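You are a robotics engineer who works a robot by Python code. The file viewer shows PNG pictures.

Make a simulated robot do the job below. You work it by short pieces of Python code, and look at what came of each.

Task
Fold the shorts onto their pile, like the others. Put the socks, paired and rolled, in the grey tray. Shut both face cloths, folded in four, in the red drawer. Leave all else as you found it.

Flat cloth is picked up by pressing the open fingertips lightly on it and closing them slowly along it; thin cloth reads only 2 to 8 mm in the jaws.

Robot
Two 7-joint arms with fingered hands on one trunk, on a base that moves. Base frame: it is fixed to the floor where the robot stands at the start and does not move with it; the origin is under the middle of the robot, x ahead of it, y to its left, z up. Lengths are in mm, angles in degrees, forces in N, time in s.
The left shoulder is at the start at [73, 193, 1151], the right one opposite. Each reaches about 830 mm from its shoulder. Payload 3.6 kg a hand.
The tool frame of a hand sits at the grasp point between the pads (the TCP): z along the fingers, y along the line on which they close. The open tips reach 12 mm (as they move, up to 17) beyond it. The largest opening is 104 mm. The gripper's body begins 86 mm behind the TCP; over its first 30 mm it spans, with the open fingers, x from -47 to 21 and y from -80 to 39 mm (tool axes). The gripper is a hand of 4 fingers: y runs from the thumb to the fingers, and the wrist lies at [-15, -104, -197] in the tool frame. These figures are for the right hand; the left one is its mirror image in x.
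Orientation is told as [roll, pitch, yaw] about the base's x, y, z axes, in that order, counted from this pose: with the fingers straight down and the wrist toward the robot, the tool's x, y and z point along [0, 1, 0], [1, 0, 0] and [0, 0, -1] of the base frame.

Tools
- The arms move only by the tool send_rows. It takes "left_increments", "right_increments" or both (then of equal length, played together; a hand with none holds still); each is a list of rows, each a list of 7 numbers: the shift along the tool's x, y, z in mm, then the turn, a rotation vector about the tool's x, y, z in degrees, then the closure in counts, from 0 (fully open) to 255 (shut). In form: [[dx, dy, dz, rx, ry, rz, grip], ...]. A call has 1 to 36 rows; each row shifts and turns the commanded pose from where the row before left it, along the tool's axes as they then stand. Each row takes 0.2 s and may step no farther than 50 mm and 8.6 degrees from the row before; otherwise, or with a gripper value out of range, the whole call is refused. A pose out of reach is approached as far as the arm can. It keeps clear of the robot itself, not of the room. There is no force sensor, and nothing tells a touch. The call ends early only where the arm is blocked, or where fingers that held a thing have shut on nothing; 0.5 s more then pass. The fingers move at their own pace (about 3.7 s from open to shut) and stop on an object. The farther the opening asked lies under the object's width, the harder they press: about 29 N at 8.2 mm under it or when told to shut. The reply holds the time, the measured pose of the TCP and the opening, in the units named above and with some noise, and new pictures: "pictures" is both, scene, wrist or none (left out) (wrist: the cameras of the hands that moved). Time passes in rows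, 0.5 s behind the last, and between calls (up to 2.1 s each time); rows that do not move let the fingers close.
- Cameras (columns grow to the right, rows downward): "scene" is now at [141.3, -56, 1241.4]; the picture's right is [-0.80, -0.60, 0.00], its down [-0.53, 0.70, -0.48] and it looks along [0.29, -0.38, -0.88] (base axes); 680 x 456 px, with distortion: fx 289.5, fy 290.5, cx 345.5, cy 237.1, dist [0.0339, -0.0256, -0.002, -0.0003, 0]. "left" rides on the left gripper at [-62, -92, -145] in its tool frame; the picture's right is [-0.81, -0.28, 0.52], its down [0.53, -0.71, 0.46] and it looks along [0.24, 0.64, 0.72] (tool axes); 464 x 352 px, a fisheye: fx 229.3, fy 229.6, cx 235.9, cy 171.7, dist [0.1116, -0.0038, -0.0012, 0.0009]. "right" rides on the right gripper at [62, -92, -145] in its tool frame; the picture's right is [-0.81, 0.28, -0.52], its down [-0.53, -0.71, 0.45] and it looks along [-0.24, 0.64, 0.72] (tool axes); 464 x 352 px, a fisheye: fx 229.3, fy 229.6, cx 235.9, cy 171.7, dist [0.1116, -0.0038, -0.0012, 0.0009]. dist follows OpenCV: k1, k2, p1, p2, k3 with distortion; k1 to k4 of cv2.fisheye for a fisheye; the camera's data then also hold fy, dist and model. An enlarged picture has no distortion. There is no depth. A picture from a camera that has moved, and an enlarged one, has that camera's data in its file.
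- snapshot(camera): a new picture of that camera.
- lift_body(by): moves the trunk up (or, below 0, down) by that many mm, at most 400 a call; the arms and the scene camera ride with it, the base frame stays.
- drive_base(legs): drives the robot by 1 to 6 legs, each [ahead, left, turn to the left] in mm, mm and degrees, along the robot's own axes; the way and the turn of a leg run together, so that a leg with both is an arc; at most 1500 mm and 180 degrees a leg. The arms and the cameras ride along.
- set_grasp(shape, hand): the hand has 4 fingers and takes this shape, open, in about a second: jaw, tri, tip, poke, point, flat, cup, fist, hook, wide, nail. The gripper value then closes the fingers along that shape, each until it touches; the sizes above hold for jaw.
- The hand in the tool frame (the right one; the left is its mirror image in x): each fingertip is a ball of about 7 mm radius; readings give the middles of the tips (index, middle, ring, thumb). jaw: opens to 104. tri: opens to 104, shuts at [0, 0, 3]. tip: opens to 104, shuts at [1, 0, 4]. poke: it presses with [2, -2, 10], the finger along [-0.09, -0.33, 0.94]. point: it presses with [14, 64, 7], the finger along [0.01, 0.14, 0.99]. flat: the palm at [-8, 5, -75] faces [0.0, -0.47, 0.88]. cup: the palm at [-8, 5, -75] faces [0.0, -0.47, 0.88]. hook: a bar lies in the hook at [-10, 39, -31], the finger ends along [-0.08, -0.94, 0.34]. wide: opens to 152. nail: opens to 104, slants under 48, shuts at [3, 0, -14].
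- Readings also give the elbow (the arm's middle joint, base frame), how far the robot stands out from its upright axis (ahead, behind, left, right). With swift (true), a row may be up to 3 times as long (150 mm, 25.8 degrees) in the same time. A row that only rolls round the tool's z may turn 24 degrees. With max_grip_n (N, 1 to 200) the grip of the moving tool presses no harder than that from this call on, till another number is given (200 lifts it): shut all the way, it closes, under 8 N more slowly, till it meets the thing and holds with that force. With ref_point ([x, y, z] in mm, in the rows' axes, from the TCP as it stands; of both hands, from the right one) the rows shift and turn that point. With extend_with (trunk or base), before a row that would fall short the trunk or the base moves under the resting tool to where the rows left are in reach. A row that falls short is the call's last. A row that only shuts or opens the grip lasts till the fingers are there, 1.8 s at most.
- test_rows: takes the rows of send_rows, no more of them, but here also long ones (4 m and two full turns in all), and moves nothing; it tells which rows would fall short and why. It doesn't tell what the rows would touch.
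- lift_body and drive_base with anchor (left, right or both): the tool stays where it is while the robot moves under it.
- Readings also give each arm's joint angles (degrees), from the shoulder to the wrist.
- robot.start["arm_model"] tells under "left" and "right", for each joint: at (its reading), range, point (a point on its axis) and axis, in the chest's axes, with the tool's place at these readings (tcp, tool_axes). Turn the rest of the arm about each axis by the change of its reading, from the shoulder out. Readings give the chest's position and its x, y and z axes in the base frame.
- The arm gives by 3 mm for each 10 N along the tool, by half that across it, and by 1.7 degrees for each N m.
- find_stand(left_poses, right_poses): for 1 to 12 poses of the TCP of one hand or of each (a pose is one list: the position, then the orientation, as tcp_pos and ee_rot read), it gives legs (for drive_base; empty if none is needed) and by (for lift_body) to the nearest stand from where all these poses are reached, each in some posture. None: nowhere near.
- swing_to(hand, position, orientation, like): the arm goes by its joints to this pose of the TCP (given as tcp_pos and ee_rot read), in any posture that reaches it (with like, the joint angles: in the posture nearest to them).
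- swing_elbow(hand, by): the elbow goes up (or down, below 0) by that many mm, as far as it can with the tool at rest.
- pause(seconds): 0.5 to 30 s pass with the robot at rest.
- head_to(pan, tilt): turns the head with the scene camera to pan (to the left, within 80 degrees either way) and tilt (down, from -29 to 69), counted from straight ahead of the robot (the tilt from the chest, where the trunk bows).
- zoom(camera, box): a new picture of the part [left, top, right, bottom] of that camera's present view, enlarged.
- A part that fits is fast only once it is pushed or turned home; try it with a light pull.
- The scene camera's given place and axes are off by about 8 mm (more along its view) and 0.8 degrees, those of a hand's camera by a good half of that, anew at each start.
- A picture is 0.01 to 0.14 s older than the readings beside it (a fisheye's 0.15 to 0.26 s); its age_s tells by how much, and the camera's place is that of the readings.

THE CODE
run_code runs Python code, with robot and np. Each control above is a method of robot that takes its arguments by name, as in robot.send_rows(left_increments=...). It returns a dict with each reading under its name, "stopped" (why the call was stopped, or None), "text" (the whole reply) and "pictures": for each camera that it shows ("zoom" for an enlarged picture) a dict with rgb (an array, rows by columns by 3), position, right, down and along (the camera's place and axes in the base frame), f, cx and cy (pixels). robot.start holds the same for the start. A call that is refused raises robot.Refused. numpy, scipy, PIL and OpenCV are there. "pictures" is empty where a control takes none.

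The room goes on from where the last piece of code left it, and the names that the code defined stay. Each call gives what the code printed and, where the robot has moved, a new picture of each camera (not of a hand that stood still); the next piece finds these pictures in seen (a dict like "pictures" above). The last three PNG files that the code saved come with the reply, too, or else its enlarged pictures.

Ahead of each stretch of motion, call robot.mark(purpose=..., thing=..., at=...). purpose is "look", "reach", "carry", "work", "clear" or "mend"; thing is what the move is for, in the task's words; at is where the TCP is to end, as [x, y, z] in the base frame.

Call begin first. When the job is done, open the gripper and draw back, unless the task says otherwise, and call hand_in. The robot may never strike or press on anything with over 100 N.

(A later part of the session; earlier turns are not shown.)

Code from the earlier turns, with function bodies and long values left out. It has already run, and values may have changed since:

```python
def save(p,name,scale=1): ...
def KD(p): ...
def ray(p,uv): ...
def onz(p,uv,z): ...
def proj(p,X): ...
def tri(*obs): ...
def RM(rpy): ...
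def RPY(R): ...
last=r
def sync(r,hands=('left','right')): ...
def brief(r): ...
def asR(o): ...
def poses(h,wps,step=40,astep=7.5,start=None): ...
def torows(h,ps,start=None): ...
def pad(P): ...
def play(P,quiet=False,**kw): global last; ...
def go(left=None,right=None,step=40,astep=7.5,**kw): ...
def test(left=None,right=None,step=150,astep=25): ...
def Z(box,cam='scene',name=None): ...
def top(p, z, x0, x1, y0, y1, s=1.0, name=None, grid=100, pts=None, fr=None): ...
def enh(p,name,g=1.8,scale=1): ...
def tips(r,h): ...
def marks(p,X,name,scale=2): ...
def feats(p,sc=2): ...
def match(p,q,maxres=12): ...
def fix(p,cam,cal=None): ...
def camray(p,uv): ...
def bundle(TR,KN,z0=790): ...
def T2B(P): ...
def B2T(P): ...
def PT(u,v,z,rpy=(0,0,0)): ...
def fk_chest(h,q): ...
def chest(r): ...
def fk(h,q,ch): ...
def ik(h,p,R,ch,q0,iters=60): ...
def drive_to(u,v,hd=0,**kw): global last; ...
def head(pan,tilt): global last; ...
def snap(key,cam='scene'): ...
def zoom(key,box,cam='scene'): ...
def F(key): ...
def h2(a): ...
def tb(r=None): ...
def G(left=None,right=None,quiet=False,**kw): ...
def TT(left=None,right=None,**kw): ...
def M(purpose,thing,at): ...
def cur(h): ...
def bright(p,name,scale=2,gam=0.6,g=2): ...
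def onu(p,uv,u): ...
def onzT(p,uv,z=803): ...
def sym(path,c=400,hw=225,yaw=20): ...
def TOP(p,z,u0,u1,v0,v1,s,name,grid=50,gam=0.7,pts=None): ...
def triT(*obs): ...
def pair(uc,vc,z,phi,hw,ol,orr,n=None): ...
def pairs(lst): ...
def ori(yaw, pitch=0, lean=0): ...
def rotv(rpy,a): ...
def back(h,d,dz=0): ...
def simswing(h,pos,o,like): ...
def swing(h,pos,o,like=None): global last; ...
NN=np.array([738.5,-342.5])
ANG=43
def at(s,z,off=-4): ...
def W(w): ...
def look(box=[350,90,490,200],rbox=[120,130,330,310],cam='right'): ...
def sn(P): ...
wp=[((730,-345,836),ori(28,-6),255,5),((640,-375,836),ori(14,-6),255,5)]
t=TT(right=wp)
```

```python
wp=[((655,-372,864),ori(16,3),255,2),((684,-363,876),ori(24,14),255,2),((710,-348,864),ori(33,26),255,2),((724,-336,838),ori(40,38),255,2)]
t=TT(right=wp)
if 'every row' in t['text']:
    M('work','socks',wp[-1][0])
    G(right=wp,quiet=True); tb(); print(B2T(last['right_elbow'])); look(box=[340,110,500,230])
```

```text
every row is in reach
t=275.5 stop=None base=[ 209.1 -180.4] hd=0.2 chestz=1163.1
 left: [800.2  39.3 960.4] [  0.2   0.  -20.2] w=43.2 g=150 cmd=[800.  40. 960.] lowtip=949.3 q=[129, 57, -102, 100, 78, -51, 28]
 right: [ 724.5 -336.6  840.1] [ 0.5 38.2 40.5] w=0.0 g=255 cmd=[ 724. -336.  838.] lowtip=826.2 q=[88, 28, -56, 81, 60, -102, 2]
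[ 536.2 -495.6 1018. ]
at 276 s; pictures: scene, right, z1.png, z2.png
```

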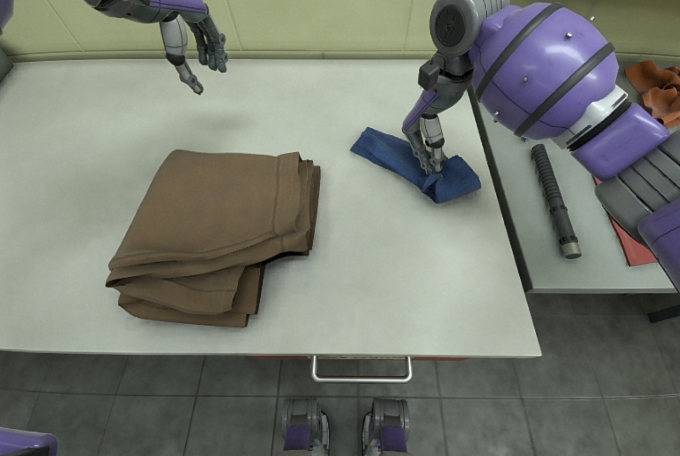

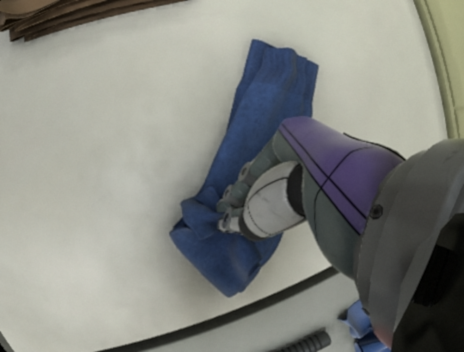

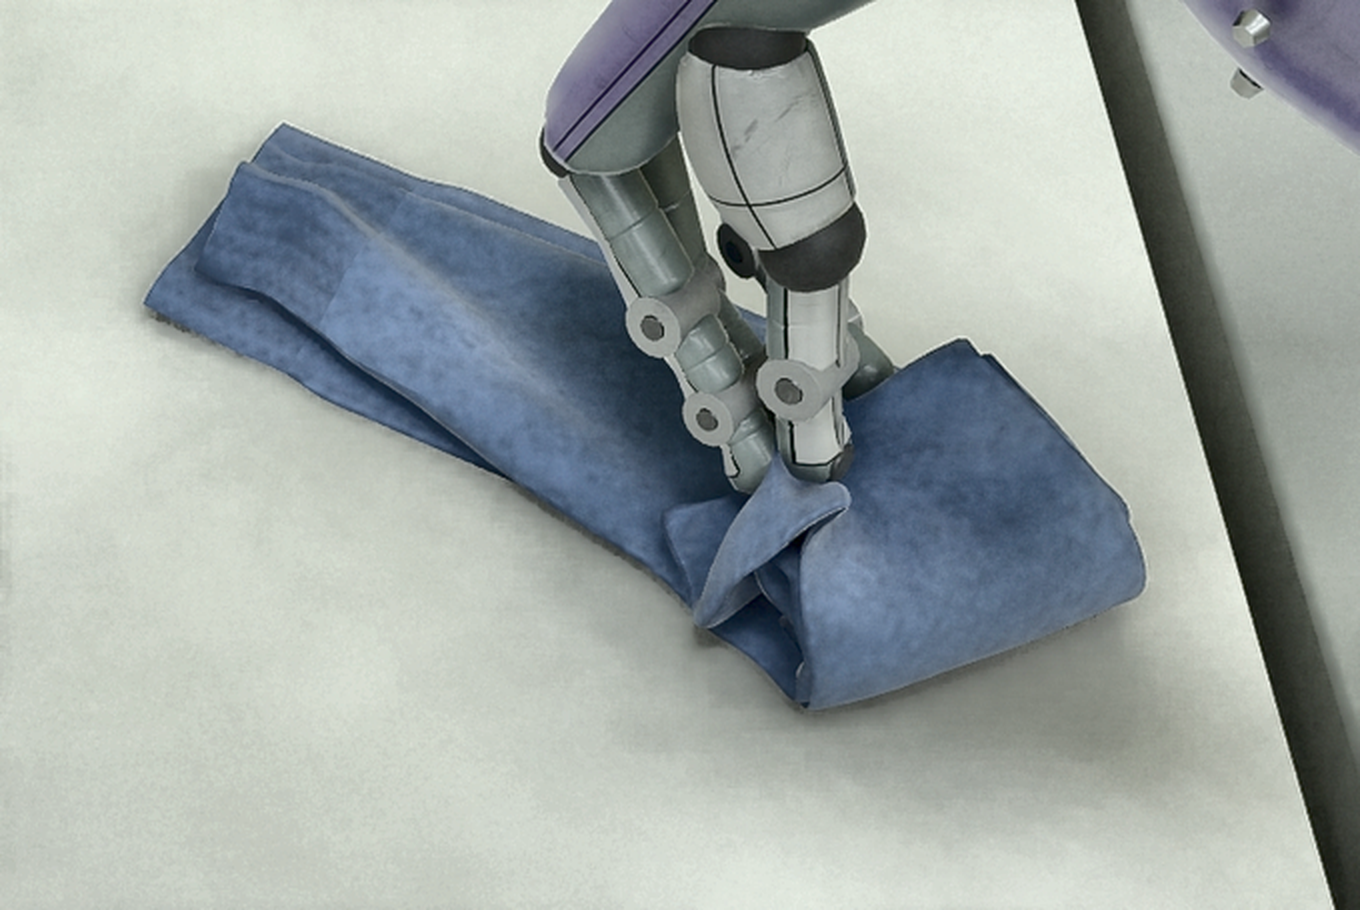

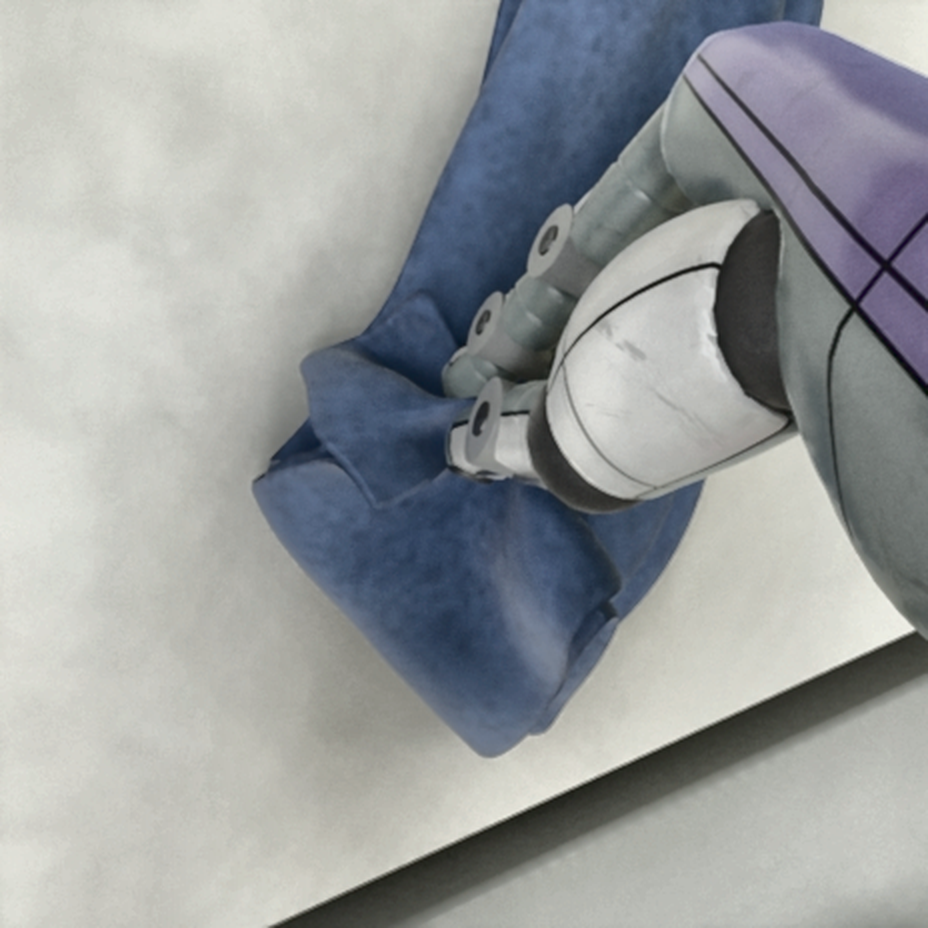

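```python
G(right=[((745,-314,834),ori(42,12),157,7)],quiet=True); tb()
M('reach','socks',(690,-365,815))
G(right=[((745,-314,875),ori(42,3),130,2),((700,-362,895),ori(36,-6),100,3)],quiet=True); tb(); look(box=[340,110,500,230],rbox=[120,130,330,330])
```

```text
t=280.1 stop=None base=[ 209.  -180.4] hd=0.2 chestz=1161.7
 left: [800.   39.4 960.5] [  0.2   0.  -20.1] w=43.2 g=150 cmd=[800.  40. 960.] lowtip=949.4 q=[129, 57, -102, 100, 78, -51, 28]
 right: [ 745.4 -314.9  835.9] [ 0.1 12.  42. ] w=40.6 g=157 cmd=[ 745. -314.  834.] lowtip=819.1 q=[78, 38, -49, 98, 58, -79, 2]
t=281.6 stop=None base=[ 209.  -180.4] hd=0.2 chestz=1161.7
 left: [800.   39.4 960.4] [  0.2   0.  -20.1] w=43.2 g=150 cmd=[800.  40. 960.] lowtip=949.3 q=[129, 57, -102, 100, 78, -51, 28]
 right: [ 699.6 -362.8  896.9] [ 0.1 -6.1 36. ] w=61.2 g=100 cmd=[ 700. -362.  895.] lowtip=882.5 q=[61, 59, -34, 122, 61, -62, 11]
at 282 s; pictures: scene, right, z1.png, z2.png
```

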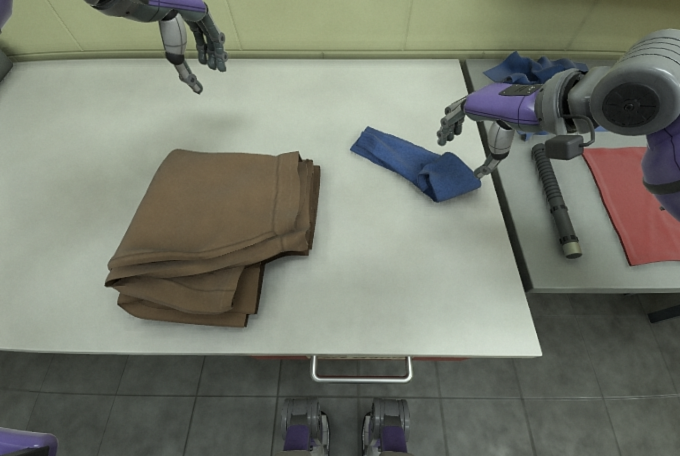

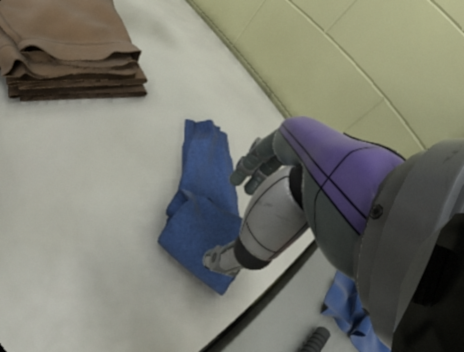

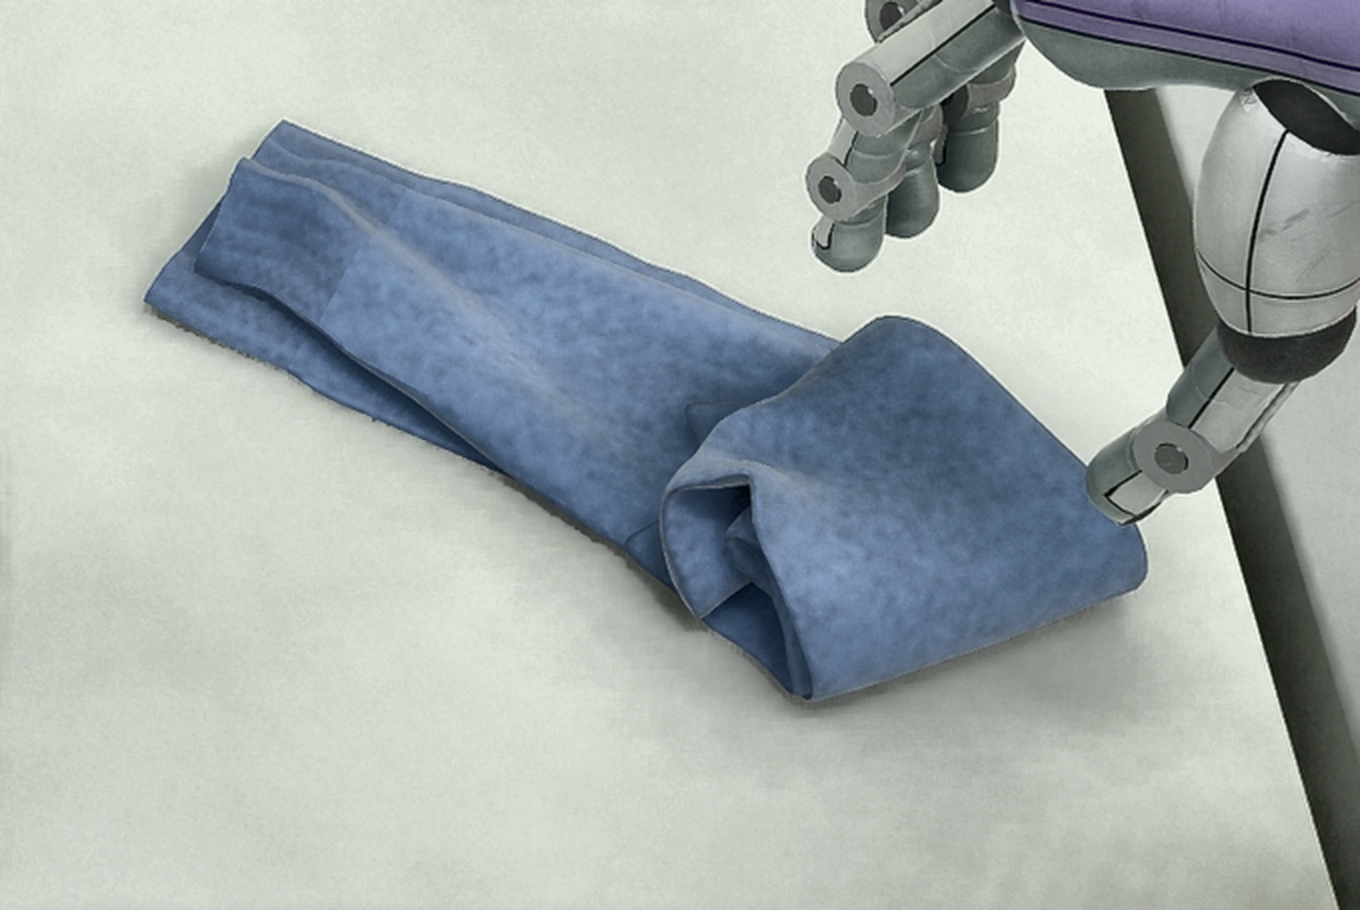

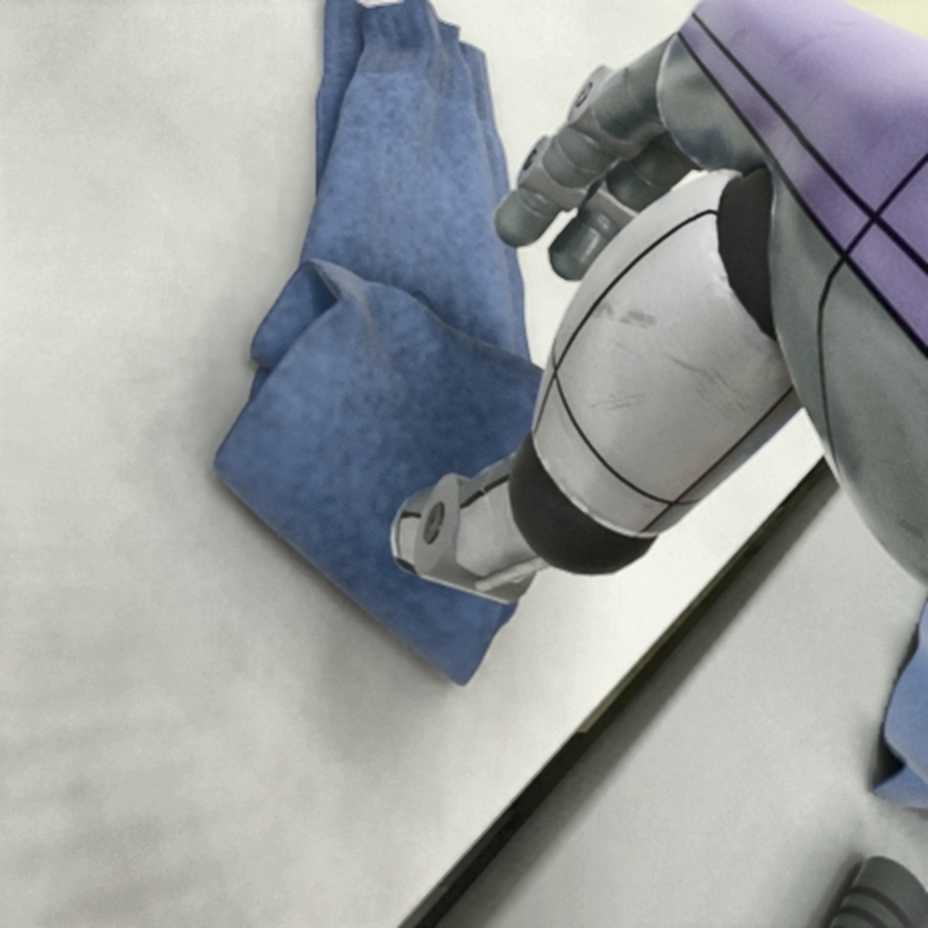

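```python
for n,a,b in [('noseL',(812,697),(217,465)),('noseR',(1143,580),(465,685)),('topL',(680,485),(312,262)),('top2',(750,478),(340,297)),('cuffL',(145,302),(326,0))]:
    print(n,end=' ');P=triT(('z',h2(a)),('zr',h2(b)))
for uv,z in [((890,318),825),((145,302),803),((285,122),803),((520,485),803),((780,330),803)]: print(onzT(F('z'),h2(uv),z).round())
TOP(F('a'),815,600,900,-460,-150,3,'z1.png',grid=50)
```

```text
noseL [ 666.5 -342.   815.2] [1.1, 1.1]
noseR [ 691.5 -419.8  827.5] [0.9, 0.9]
topL [ 701.5 -308.3  846.8] [0.4, 0.4]
top2 [ 698.8 -322.4  853.3] [0.1, 0.1]
cuffL [ 798.2 -185.2  804.5] [0.5, 0.5]
[ 775. -374.  825.]
[ 800. -185.  803.]
[ 869. -225.  803.]
[ 738. -281.  803.]
[ 792. -354.  803.]
at 282 s; pictures: z1.png
```

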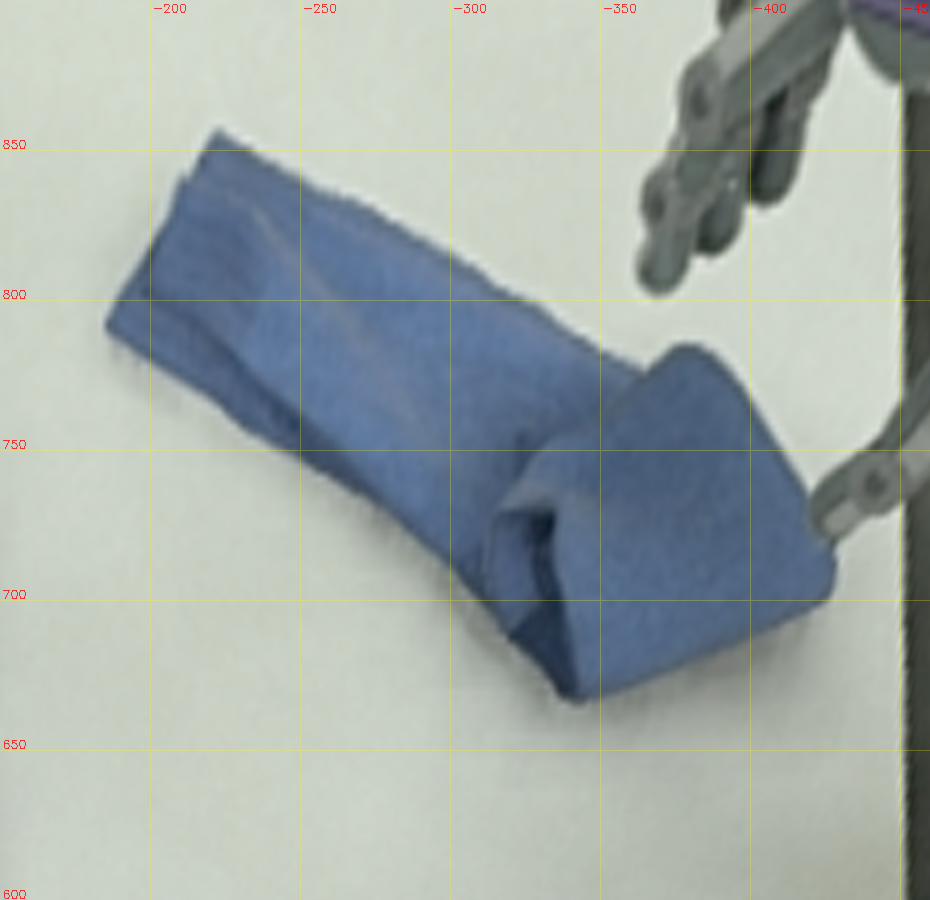

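```python
def dv(a): return np.array([np.cos(np.radians(a)),np.sin(np.radians(a))])
c=np.array([691,-373.]); 
g1=[((*(c-3*dv(27)),860),ori(27,-16),150,3),((*c,820),ori(27,-18),150,3)]
g2=[((*(c+13*dv(27)),817),ori(27,-16),255,8),(None,None,255,1)]
fl=[((712,-360,850),ori(30,-6),255,2),((730,-343,876),ori(42,6),255,2),((752,-316,872),ori(53,18),255,2),((768,-290,846),ori(60,30),255,2)]
t=TT(right=g1+g2+fl)
if 'every row' in t['text']:
    M('reach','socks',(*c,820)); G(right=g1,quiet=True); tb()
    M('work','socks',fl[-1][0]); G(right=g2+fl[:1],quiet=True); tb(); look(box=[340,110,500,230])
```

```text
every row is in reach
t=283.1 stop=None base=[ 209.  -180.4] hd=0.2 chestz=1161.7
 left: [800.1  39.3 960.4] [  0.2   0.  -20.2] w=43.2 g=150 cmd=[800.  40. 960.] lowtip=949.3 q=[129, 57, -102, 100, 78, -51, 28]
 right: [ 690.3 -373.9  821.7] [  0.1 -18.   27.2] w=42.3 g=150 cmd=[ 691. -373.  820.] lowtip=803.0 q=[36, 61, -28, 124, 34, -38, 25]
t=285.7 stop=None base=[ 209.  -180.4] hd=0.2 chestz=1162.4
 left: [800.   39.3 960.3] [  0.2   0.  -20.1] w=43.2 g=150 cmd=[800.  40. 960.] lowtip=949.2 q=[129, 57, -102, 100, 78, -51, 28]
 right: [ 711.8 -360.5  851.7] [ 0.2 -6.  30.3] w=0.0 g=255 cmd=[ 712. -360.  850.] lowtip=840.3 q=[58, 56, -37, 119, 50, -59, 17]
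at 286 s; pictures: scene, right, z1.png, z2.png
```

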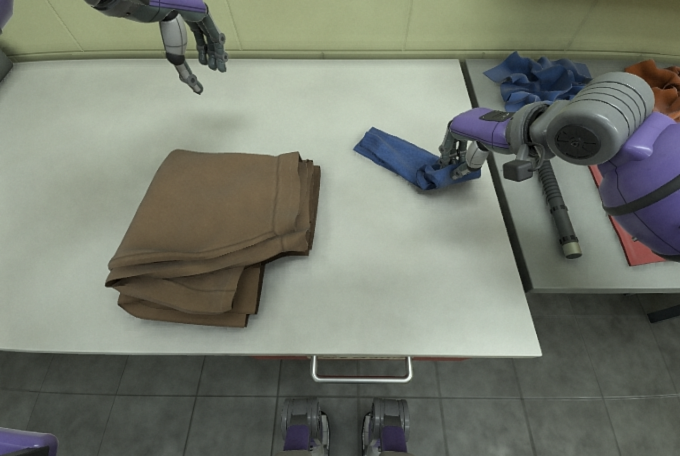

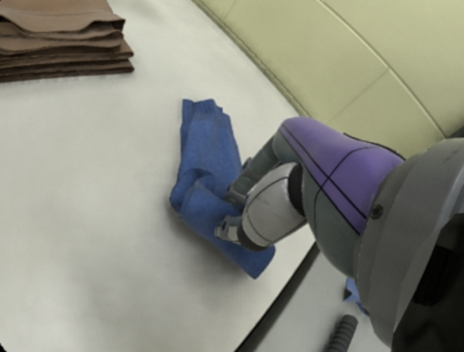

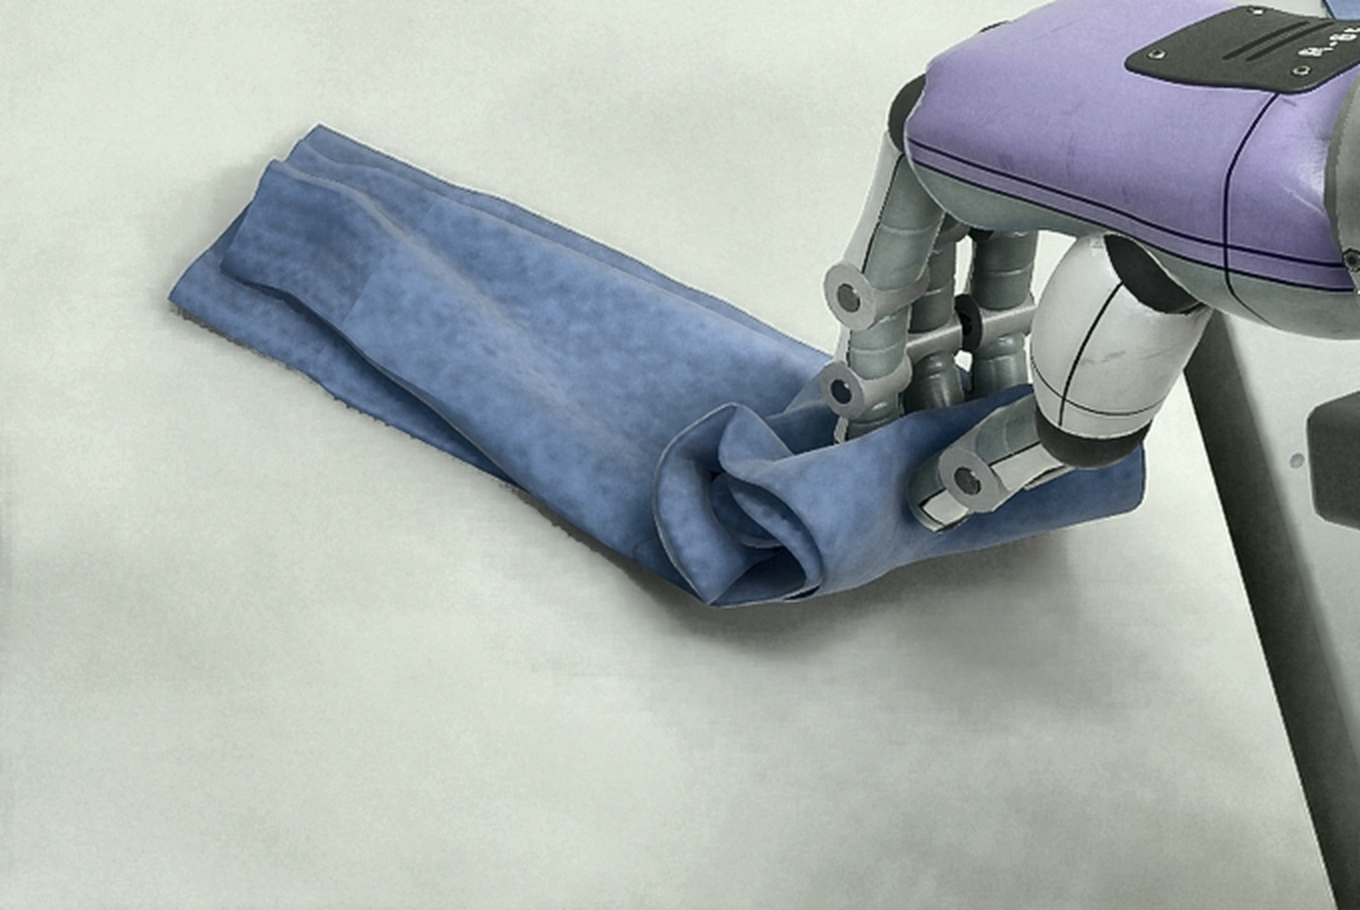

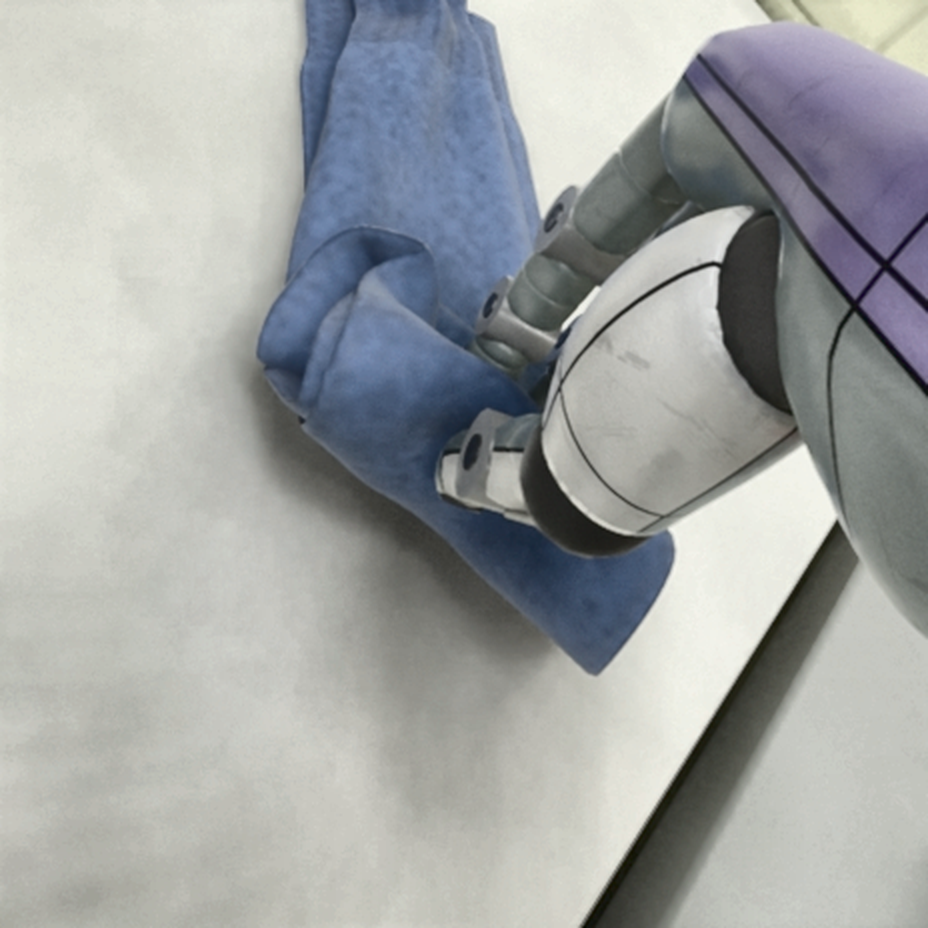

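```python
fl=[((726,-346,870),ori(42,8),255,2),((745,-322,866),ori(54,22),255,2),((759,-300,844),ori(62,38),255,2)]
t=TT(right=fl)
if 'every row' in t['text']:
    G(right=fl,quiet=True); tb(); look(box=[340,110,500,230])
```

```text
every row is in reach
t=288.1 stop=None base=[ 209.  -180.4] hd=0.2 chestz=1162.4
 left: [800.1  39.3 960.4] [  0.2   0.  -20.2] w=43.2 g=150 cmd=[800.  40. 960.] lowtip=949.3 q=[129, 57, -102, 100, 78, -51, 28]
 right: [ 758.2 -300.5  845.6] [ 0.4 38.2 62.4] w=0.0 g=255 cmd=[ 759. -300.  844.] lowtip=831.7 q=[95, 19, -62, 70, 61, -99, -19]
at 288 s; pictures: scene, right, z1.png, z2.png
```

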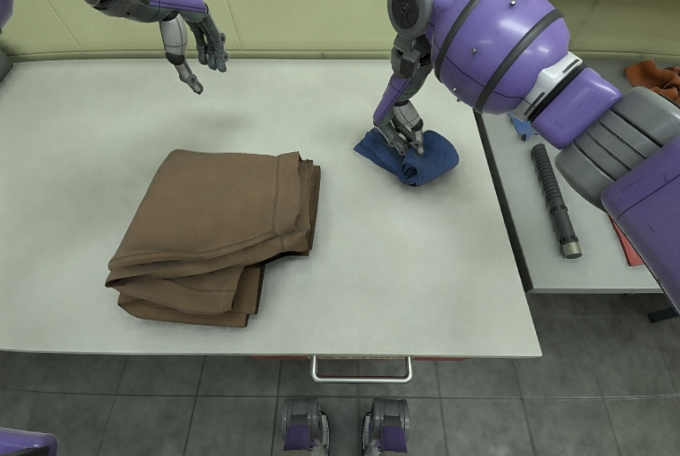

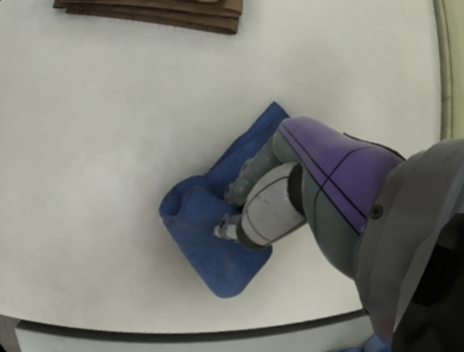

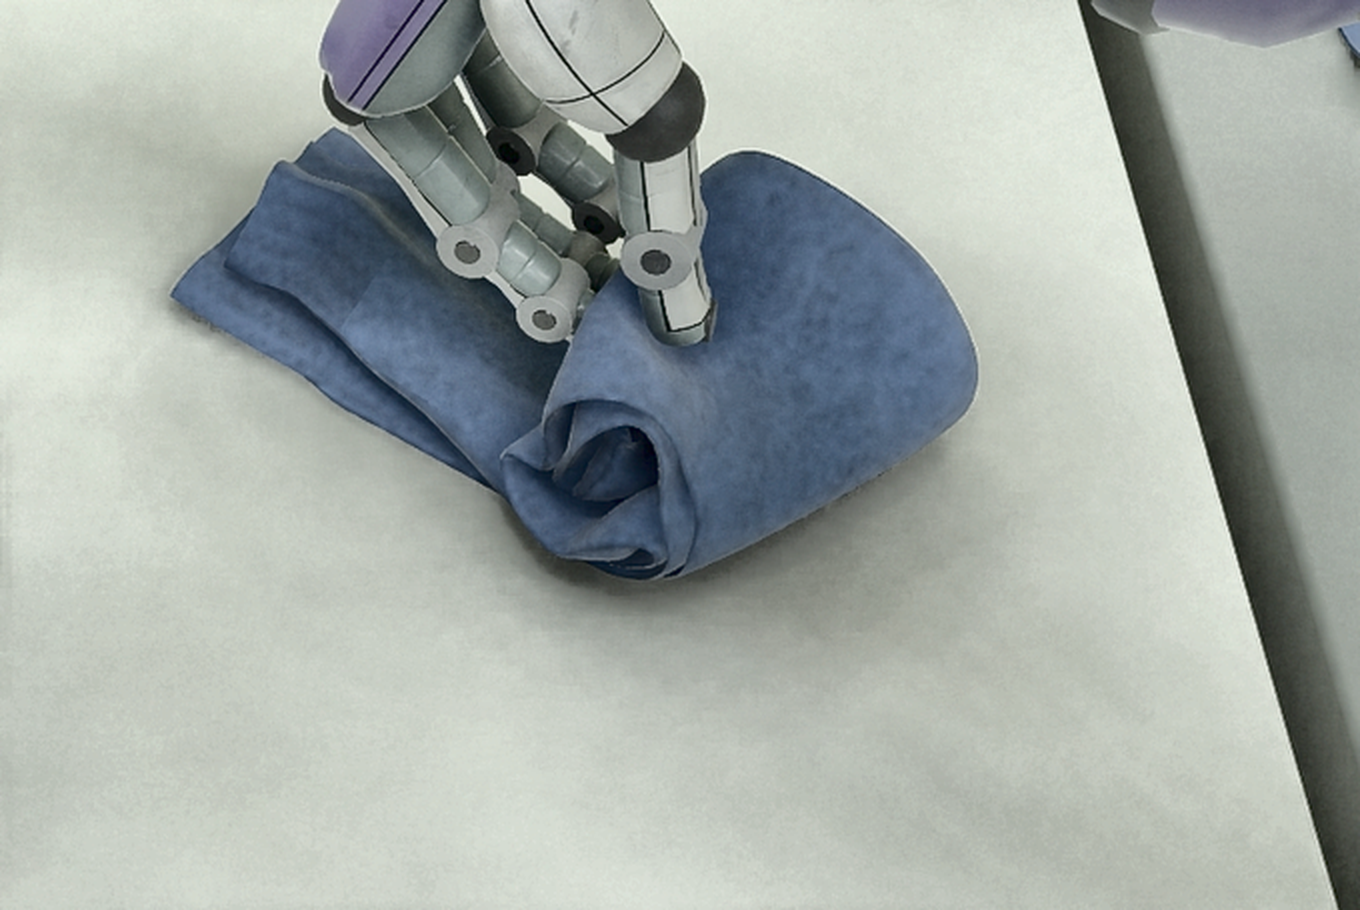

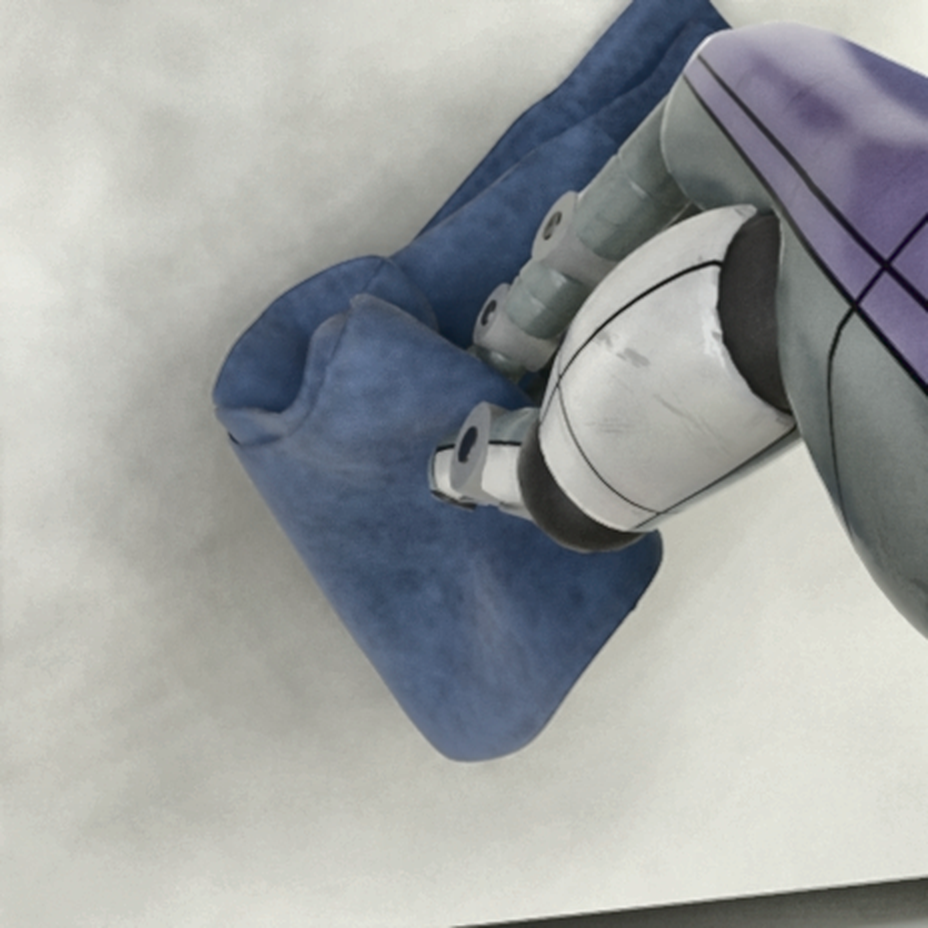

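```python
p0=np.array([759,-300.])
G(right=[((*(p0+34*dv(60)),841),ori(61,12),145,7)],quiet=True); tb()
M('reach','socks',(735,-335,820))
G(right=[((*(p0+36*dv(60)),885),ori(58,3),130,2),((738,-335,905),ori(50,-8),110,3)],quiet=True); tb(); look(box=[340,110,500,230],rbox=[120,130,330,330])
```

```text
t=289.8 stop=None base=[ 209.  -180.4] hd=0.2 chestz=1162.4
 left: [800.   39.3 960.5] [  0.2   0.  -20.2] w=43.2 g=150 cmd=[800.  40. 960.] lowtip=949.4 q=[129, 57, -102, 100, 78, -51, 28]
 right: [ 775.  -271.9  842.8] [ 0.1 12.1 60.9] w=44.7 g=145 cmd=[ 776.  -270.6  841. ] lowtip=825.3 q=[84, 28, -51, 83, 65, -81, -20]
t=291.3 stop=None base=[ 209.  -180.4] hd=0.2 chestz=1163.5
 left: [799.9  39.4 960.5] [  0.2  -0.1 -20.1] w=43.2 g=150 cmd=[800.  40. 960.] lowtip=949.4 q=[129, 57, -102, 100, 78, -51, 28]
 right: [ 737.3 -336.3  907. ] [-0.1 -8.1 49.9] w=57.4 g=110 cmd=[ 738. -335.  905.] lowtip=891.3 q=[68, 50, -35, 109, 72, -65, -11]
at 292 s; pictures: scene, right, z1.png, z2.png
```

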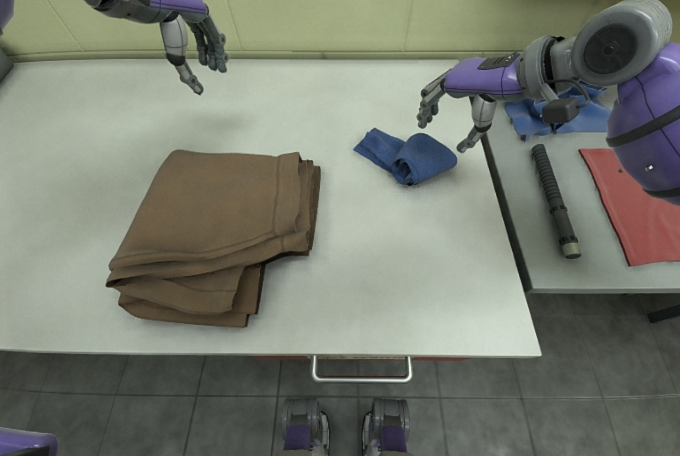

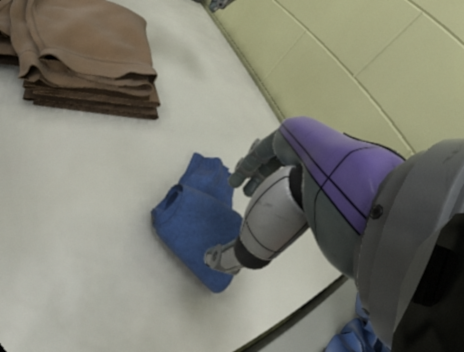

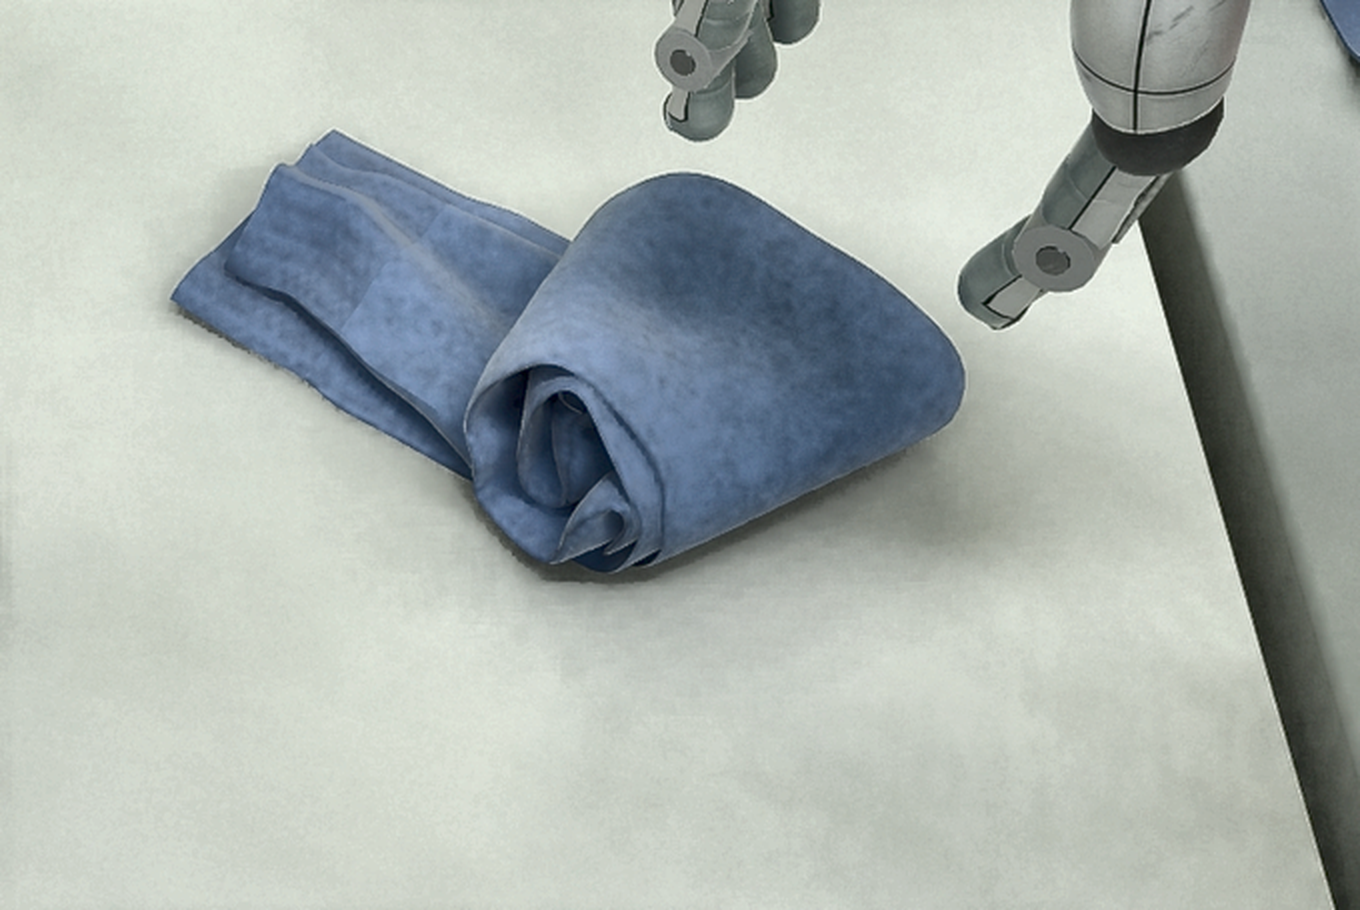

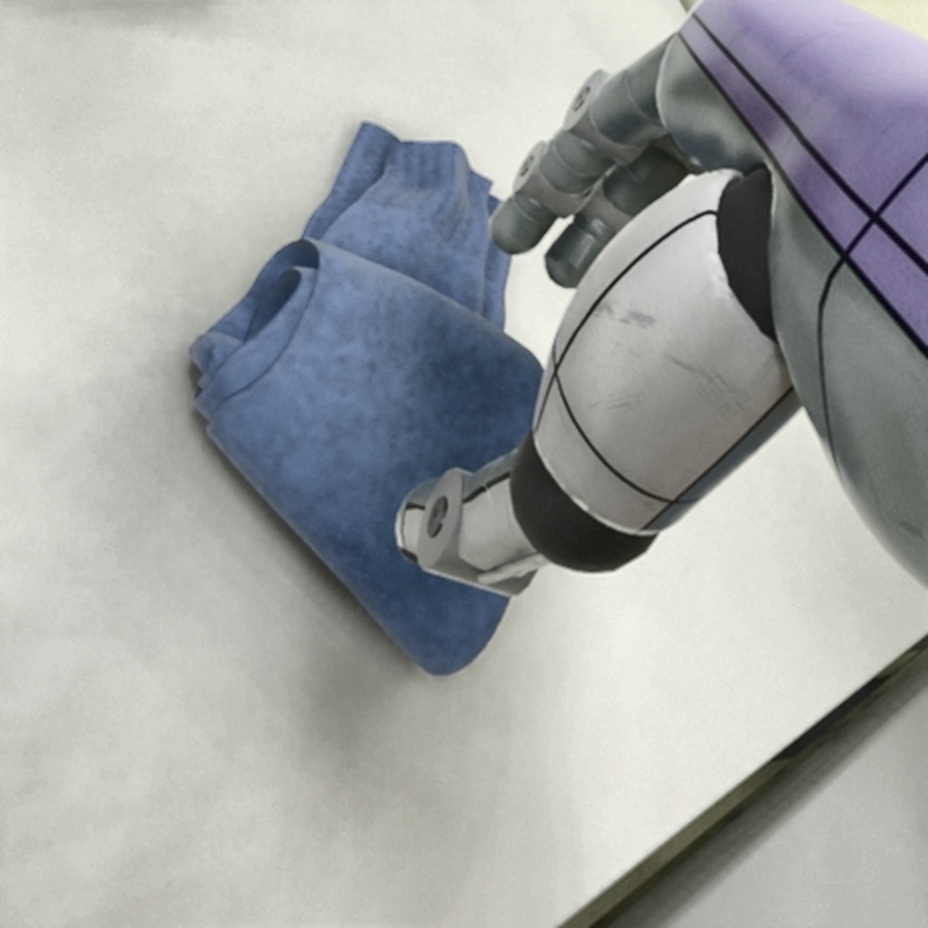

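```python
for n,a,b in [('noseL',(655,562),(208,430)),('noseR',(960,410),(435,675)),('topL',(545,364),(315,242)),('inner',(560,562),(192,350)),('cuffL',(172,299),(366,123))]:
    print(n,end=' ');P=triT(('z',h2(a)),('zr',h2(b)))
for uv,z in [((680,175),840),((172,299),803),((332,130),803),((470,478),803),((570,240),803)]: print(onzT(F('z'),h2(uv),z).round())
TOP(F('a'),825,600,900,-460,-150,3,'z1.png',grid=50)
```

```text
noseL [ 706.  -309.4  815.9] [0.7, 0.7]
noseR [ 744.5 -386.8  826.7] [0.1, 0.1]
topL [ 728.3 -277.2  859.8] [0.4, 0.4]
inner [ 706.1 -286.1  816.2] [1.1, 1.1]
cuffL [ 799.7 -192.2  806.8] [0.3, 0.3]
[ 810. -322.  840.]
[ 803. -192.  803.]
[ 867. -238.  803.]
[ 742. -269.  803.]
[ 825. -302.  803.]
at 292 s; pictures: z1.png
```

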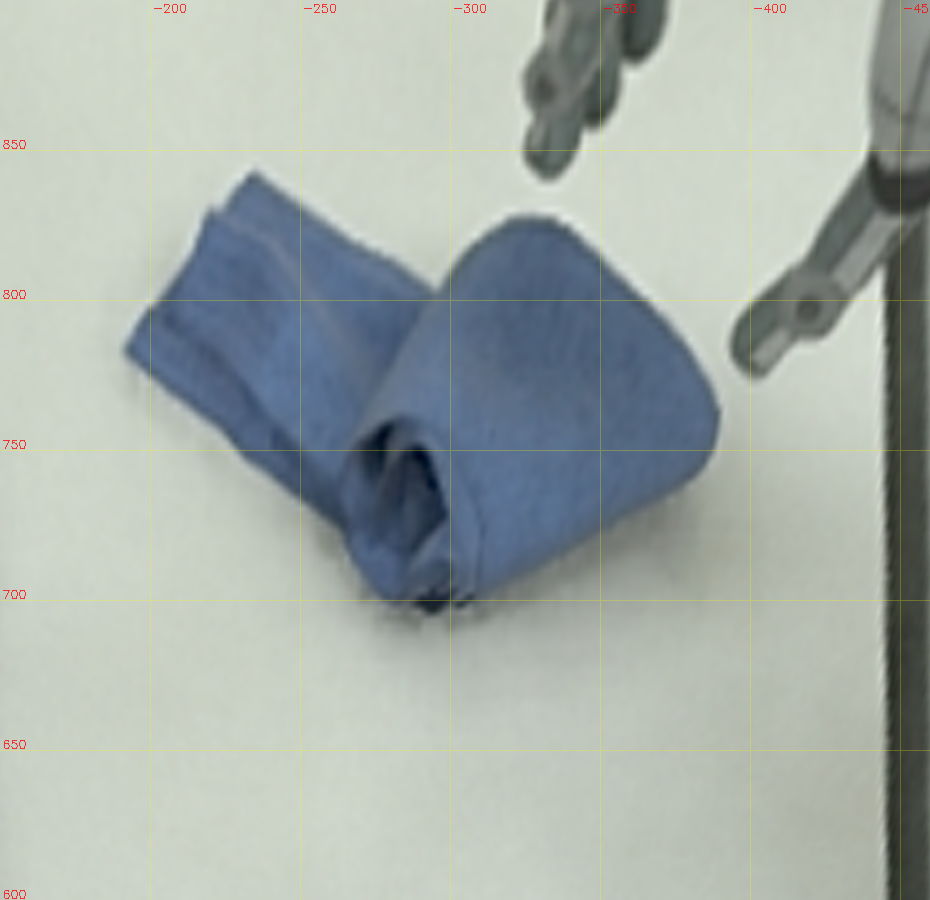

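```python
c=np.array([734,-335.])
g1=[((*(c-3*dv(34)),870),ori(36,-24),130,3),((*c,826),ori(34,-28),130,3)]
g2=[((*(c+12*dv(34)),822),ori(34,-25),255,9),(None,None,255,1)]
fl=[((752,-321,850),ori(37,-12),255,2),((764,-305,868),ori(47,4),255,3),((780,-282,866),ori(57,21),255,3),((794,-259,846),ori(64,38),255,3)]
t=TT(right=g1+g2+fl)
if 'every row' in t['text']:
    M('reach','socks',(*c,826)); G(right=g1,quiet=True); tb()
    M('work','socks',fl[-1][0]); G(right=g2+fl,quiet=True); tb(); look(box=[330,100,490,220])
```

```text
every row is in reach
t=293.1 stop=None base=[ 209.  -180.4] hd=0.2 chestz=1163.6
 left: [800.   39.4 960.5] [  0.2  -0.1 -20.2] w=43.2 g=150 cmd=[800.  40. 960.] lowtip=949.4 q=[129, 57, -102, 100, 78, -51, 28]
 right: [ 733.2 -335.6  828.2] [  0.1 -28.1  34.2] w=50.5 g=130 cmd=[ 734. -335.  826.] lowtip=802.9 q=[38, 49, -26, 114, 46, -30, 2]
t=297.8 stop=None base=[ 209.  -180.4] hd=0.2 chestz=1163.5
 left: [800.1  39.4 960.4] [  0.2   0.  -20.2] w=43.2 g=150 cmd=[800.  40. 960.] lowtip=949.3 q=[129, 57, -103, 100, 78, -51, 28]
 right: [ 793.2 -259.6  848.3] [ 0.5 38.1 64.4] w=0.0 g=255 cmd=[ 794. -259.  846.] lowtip=836.6 q=[99, 7, -62, 50, 58, -96, -27]
at 298 s; pictures: scene, right, z1.png, z2.png
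```

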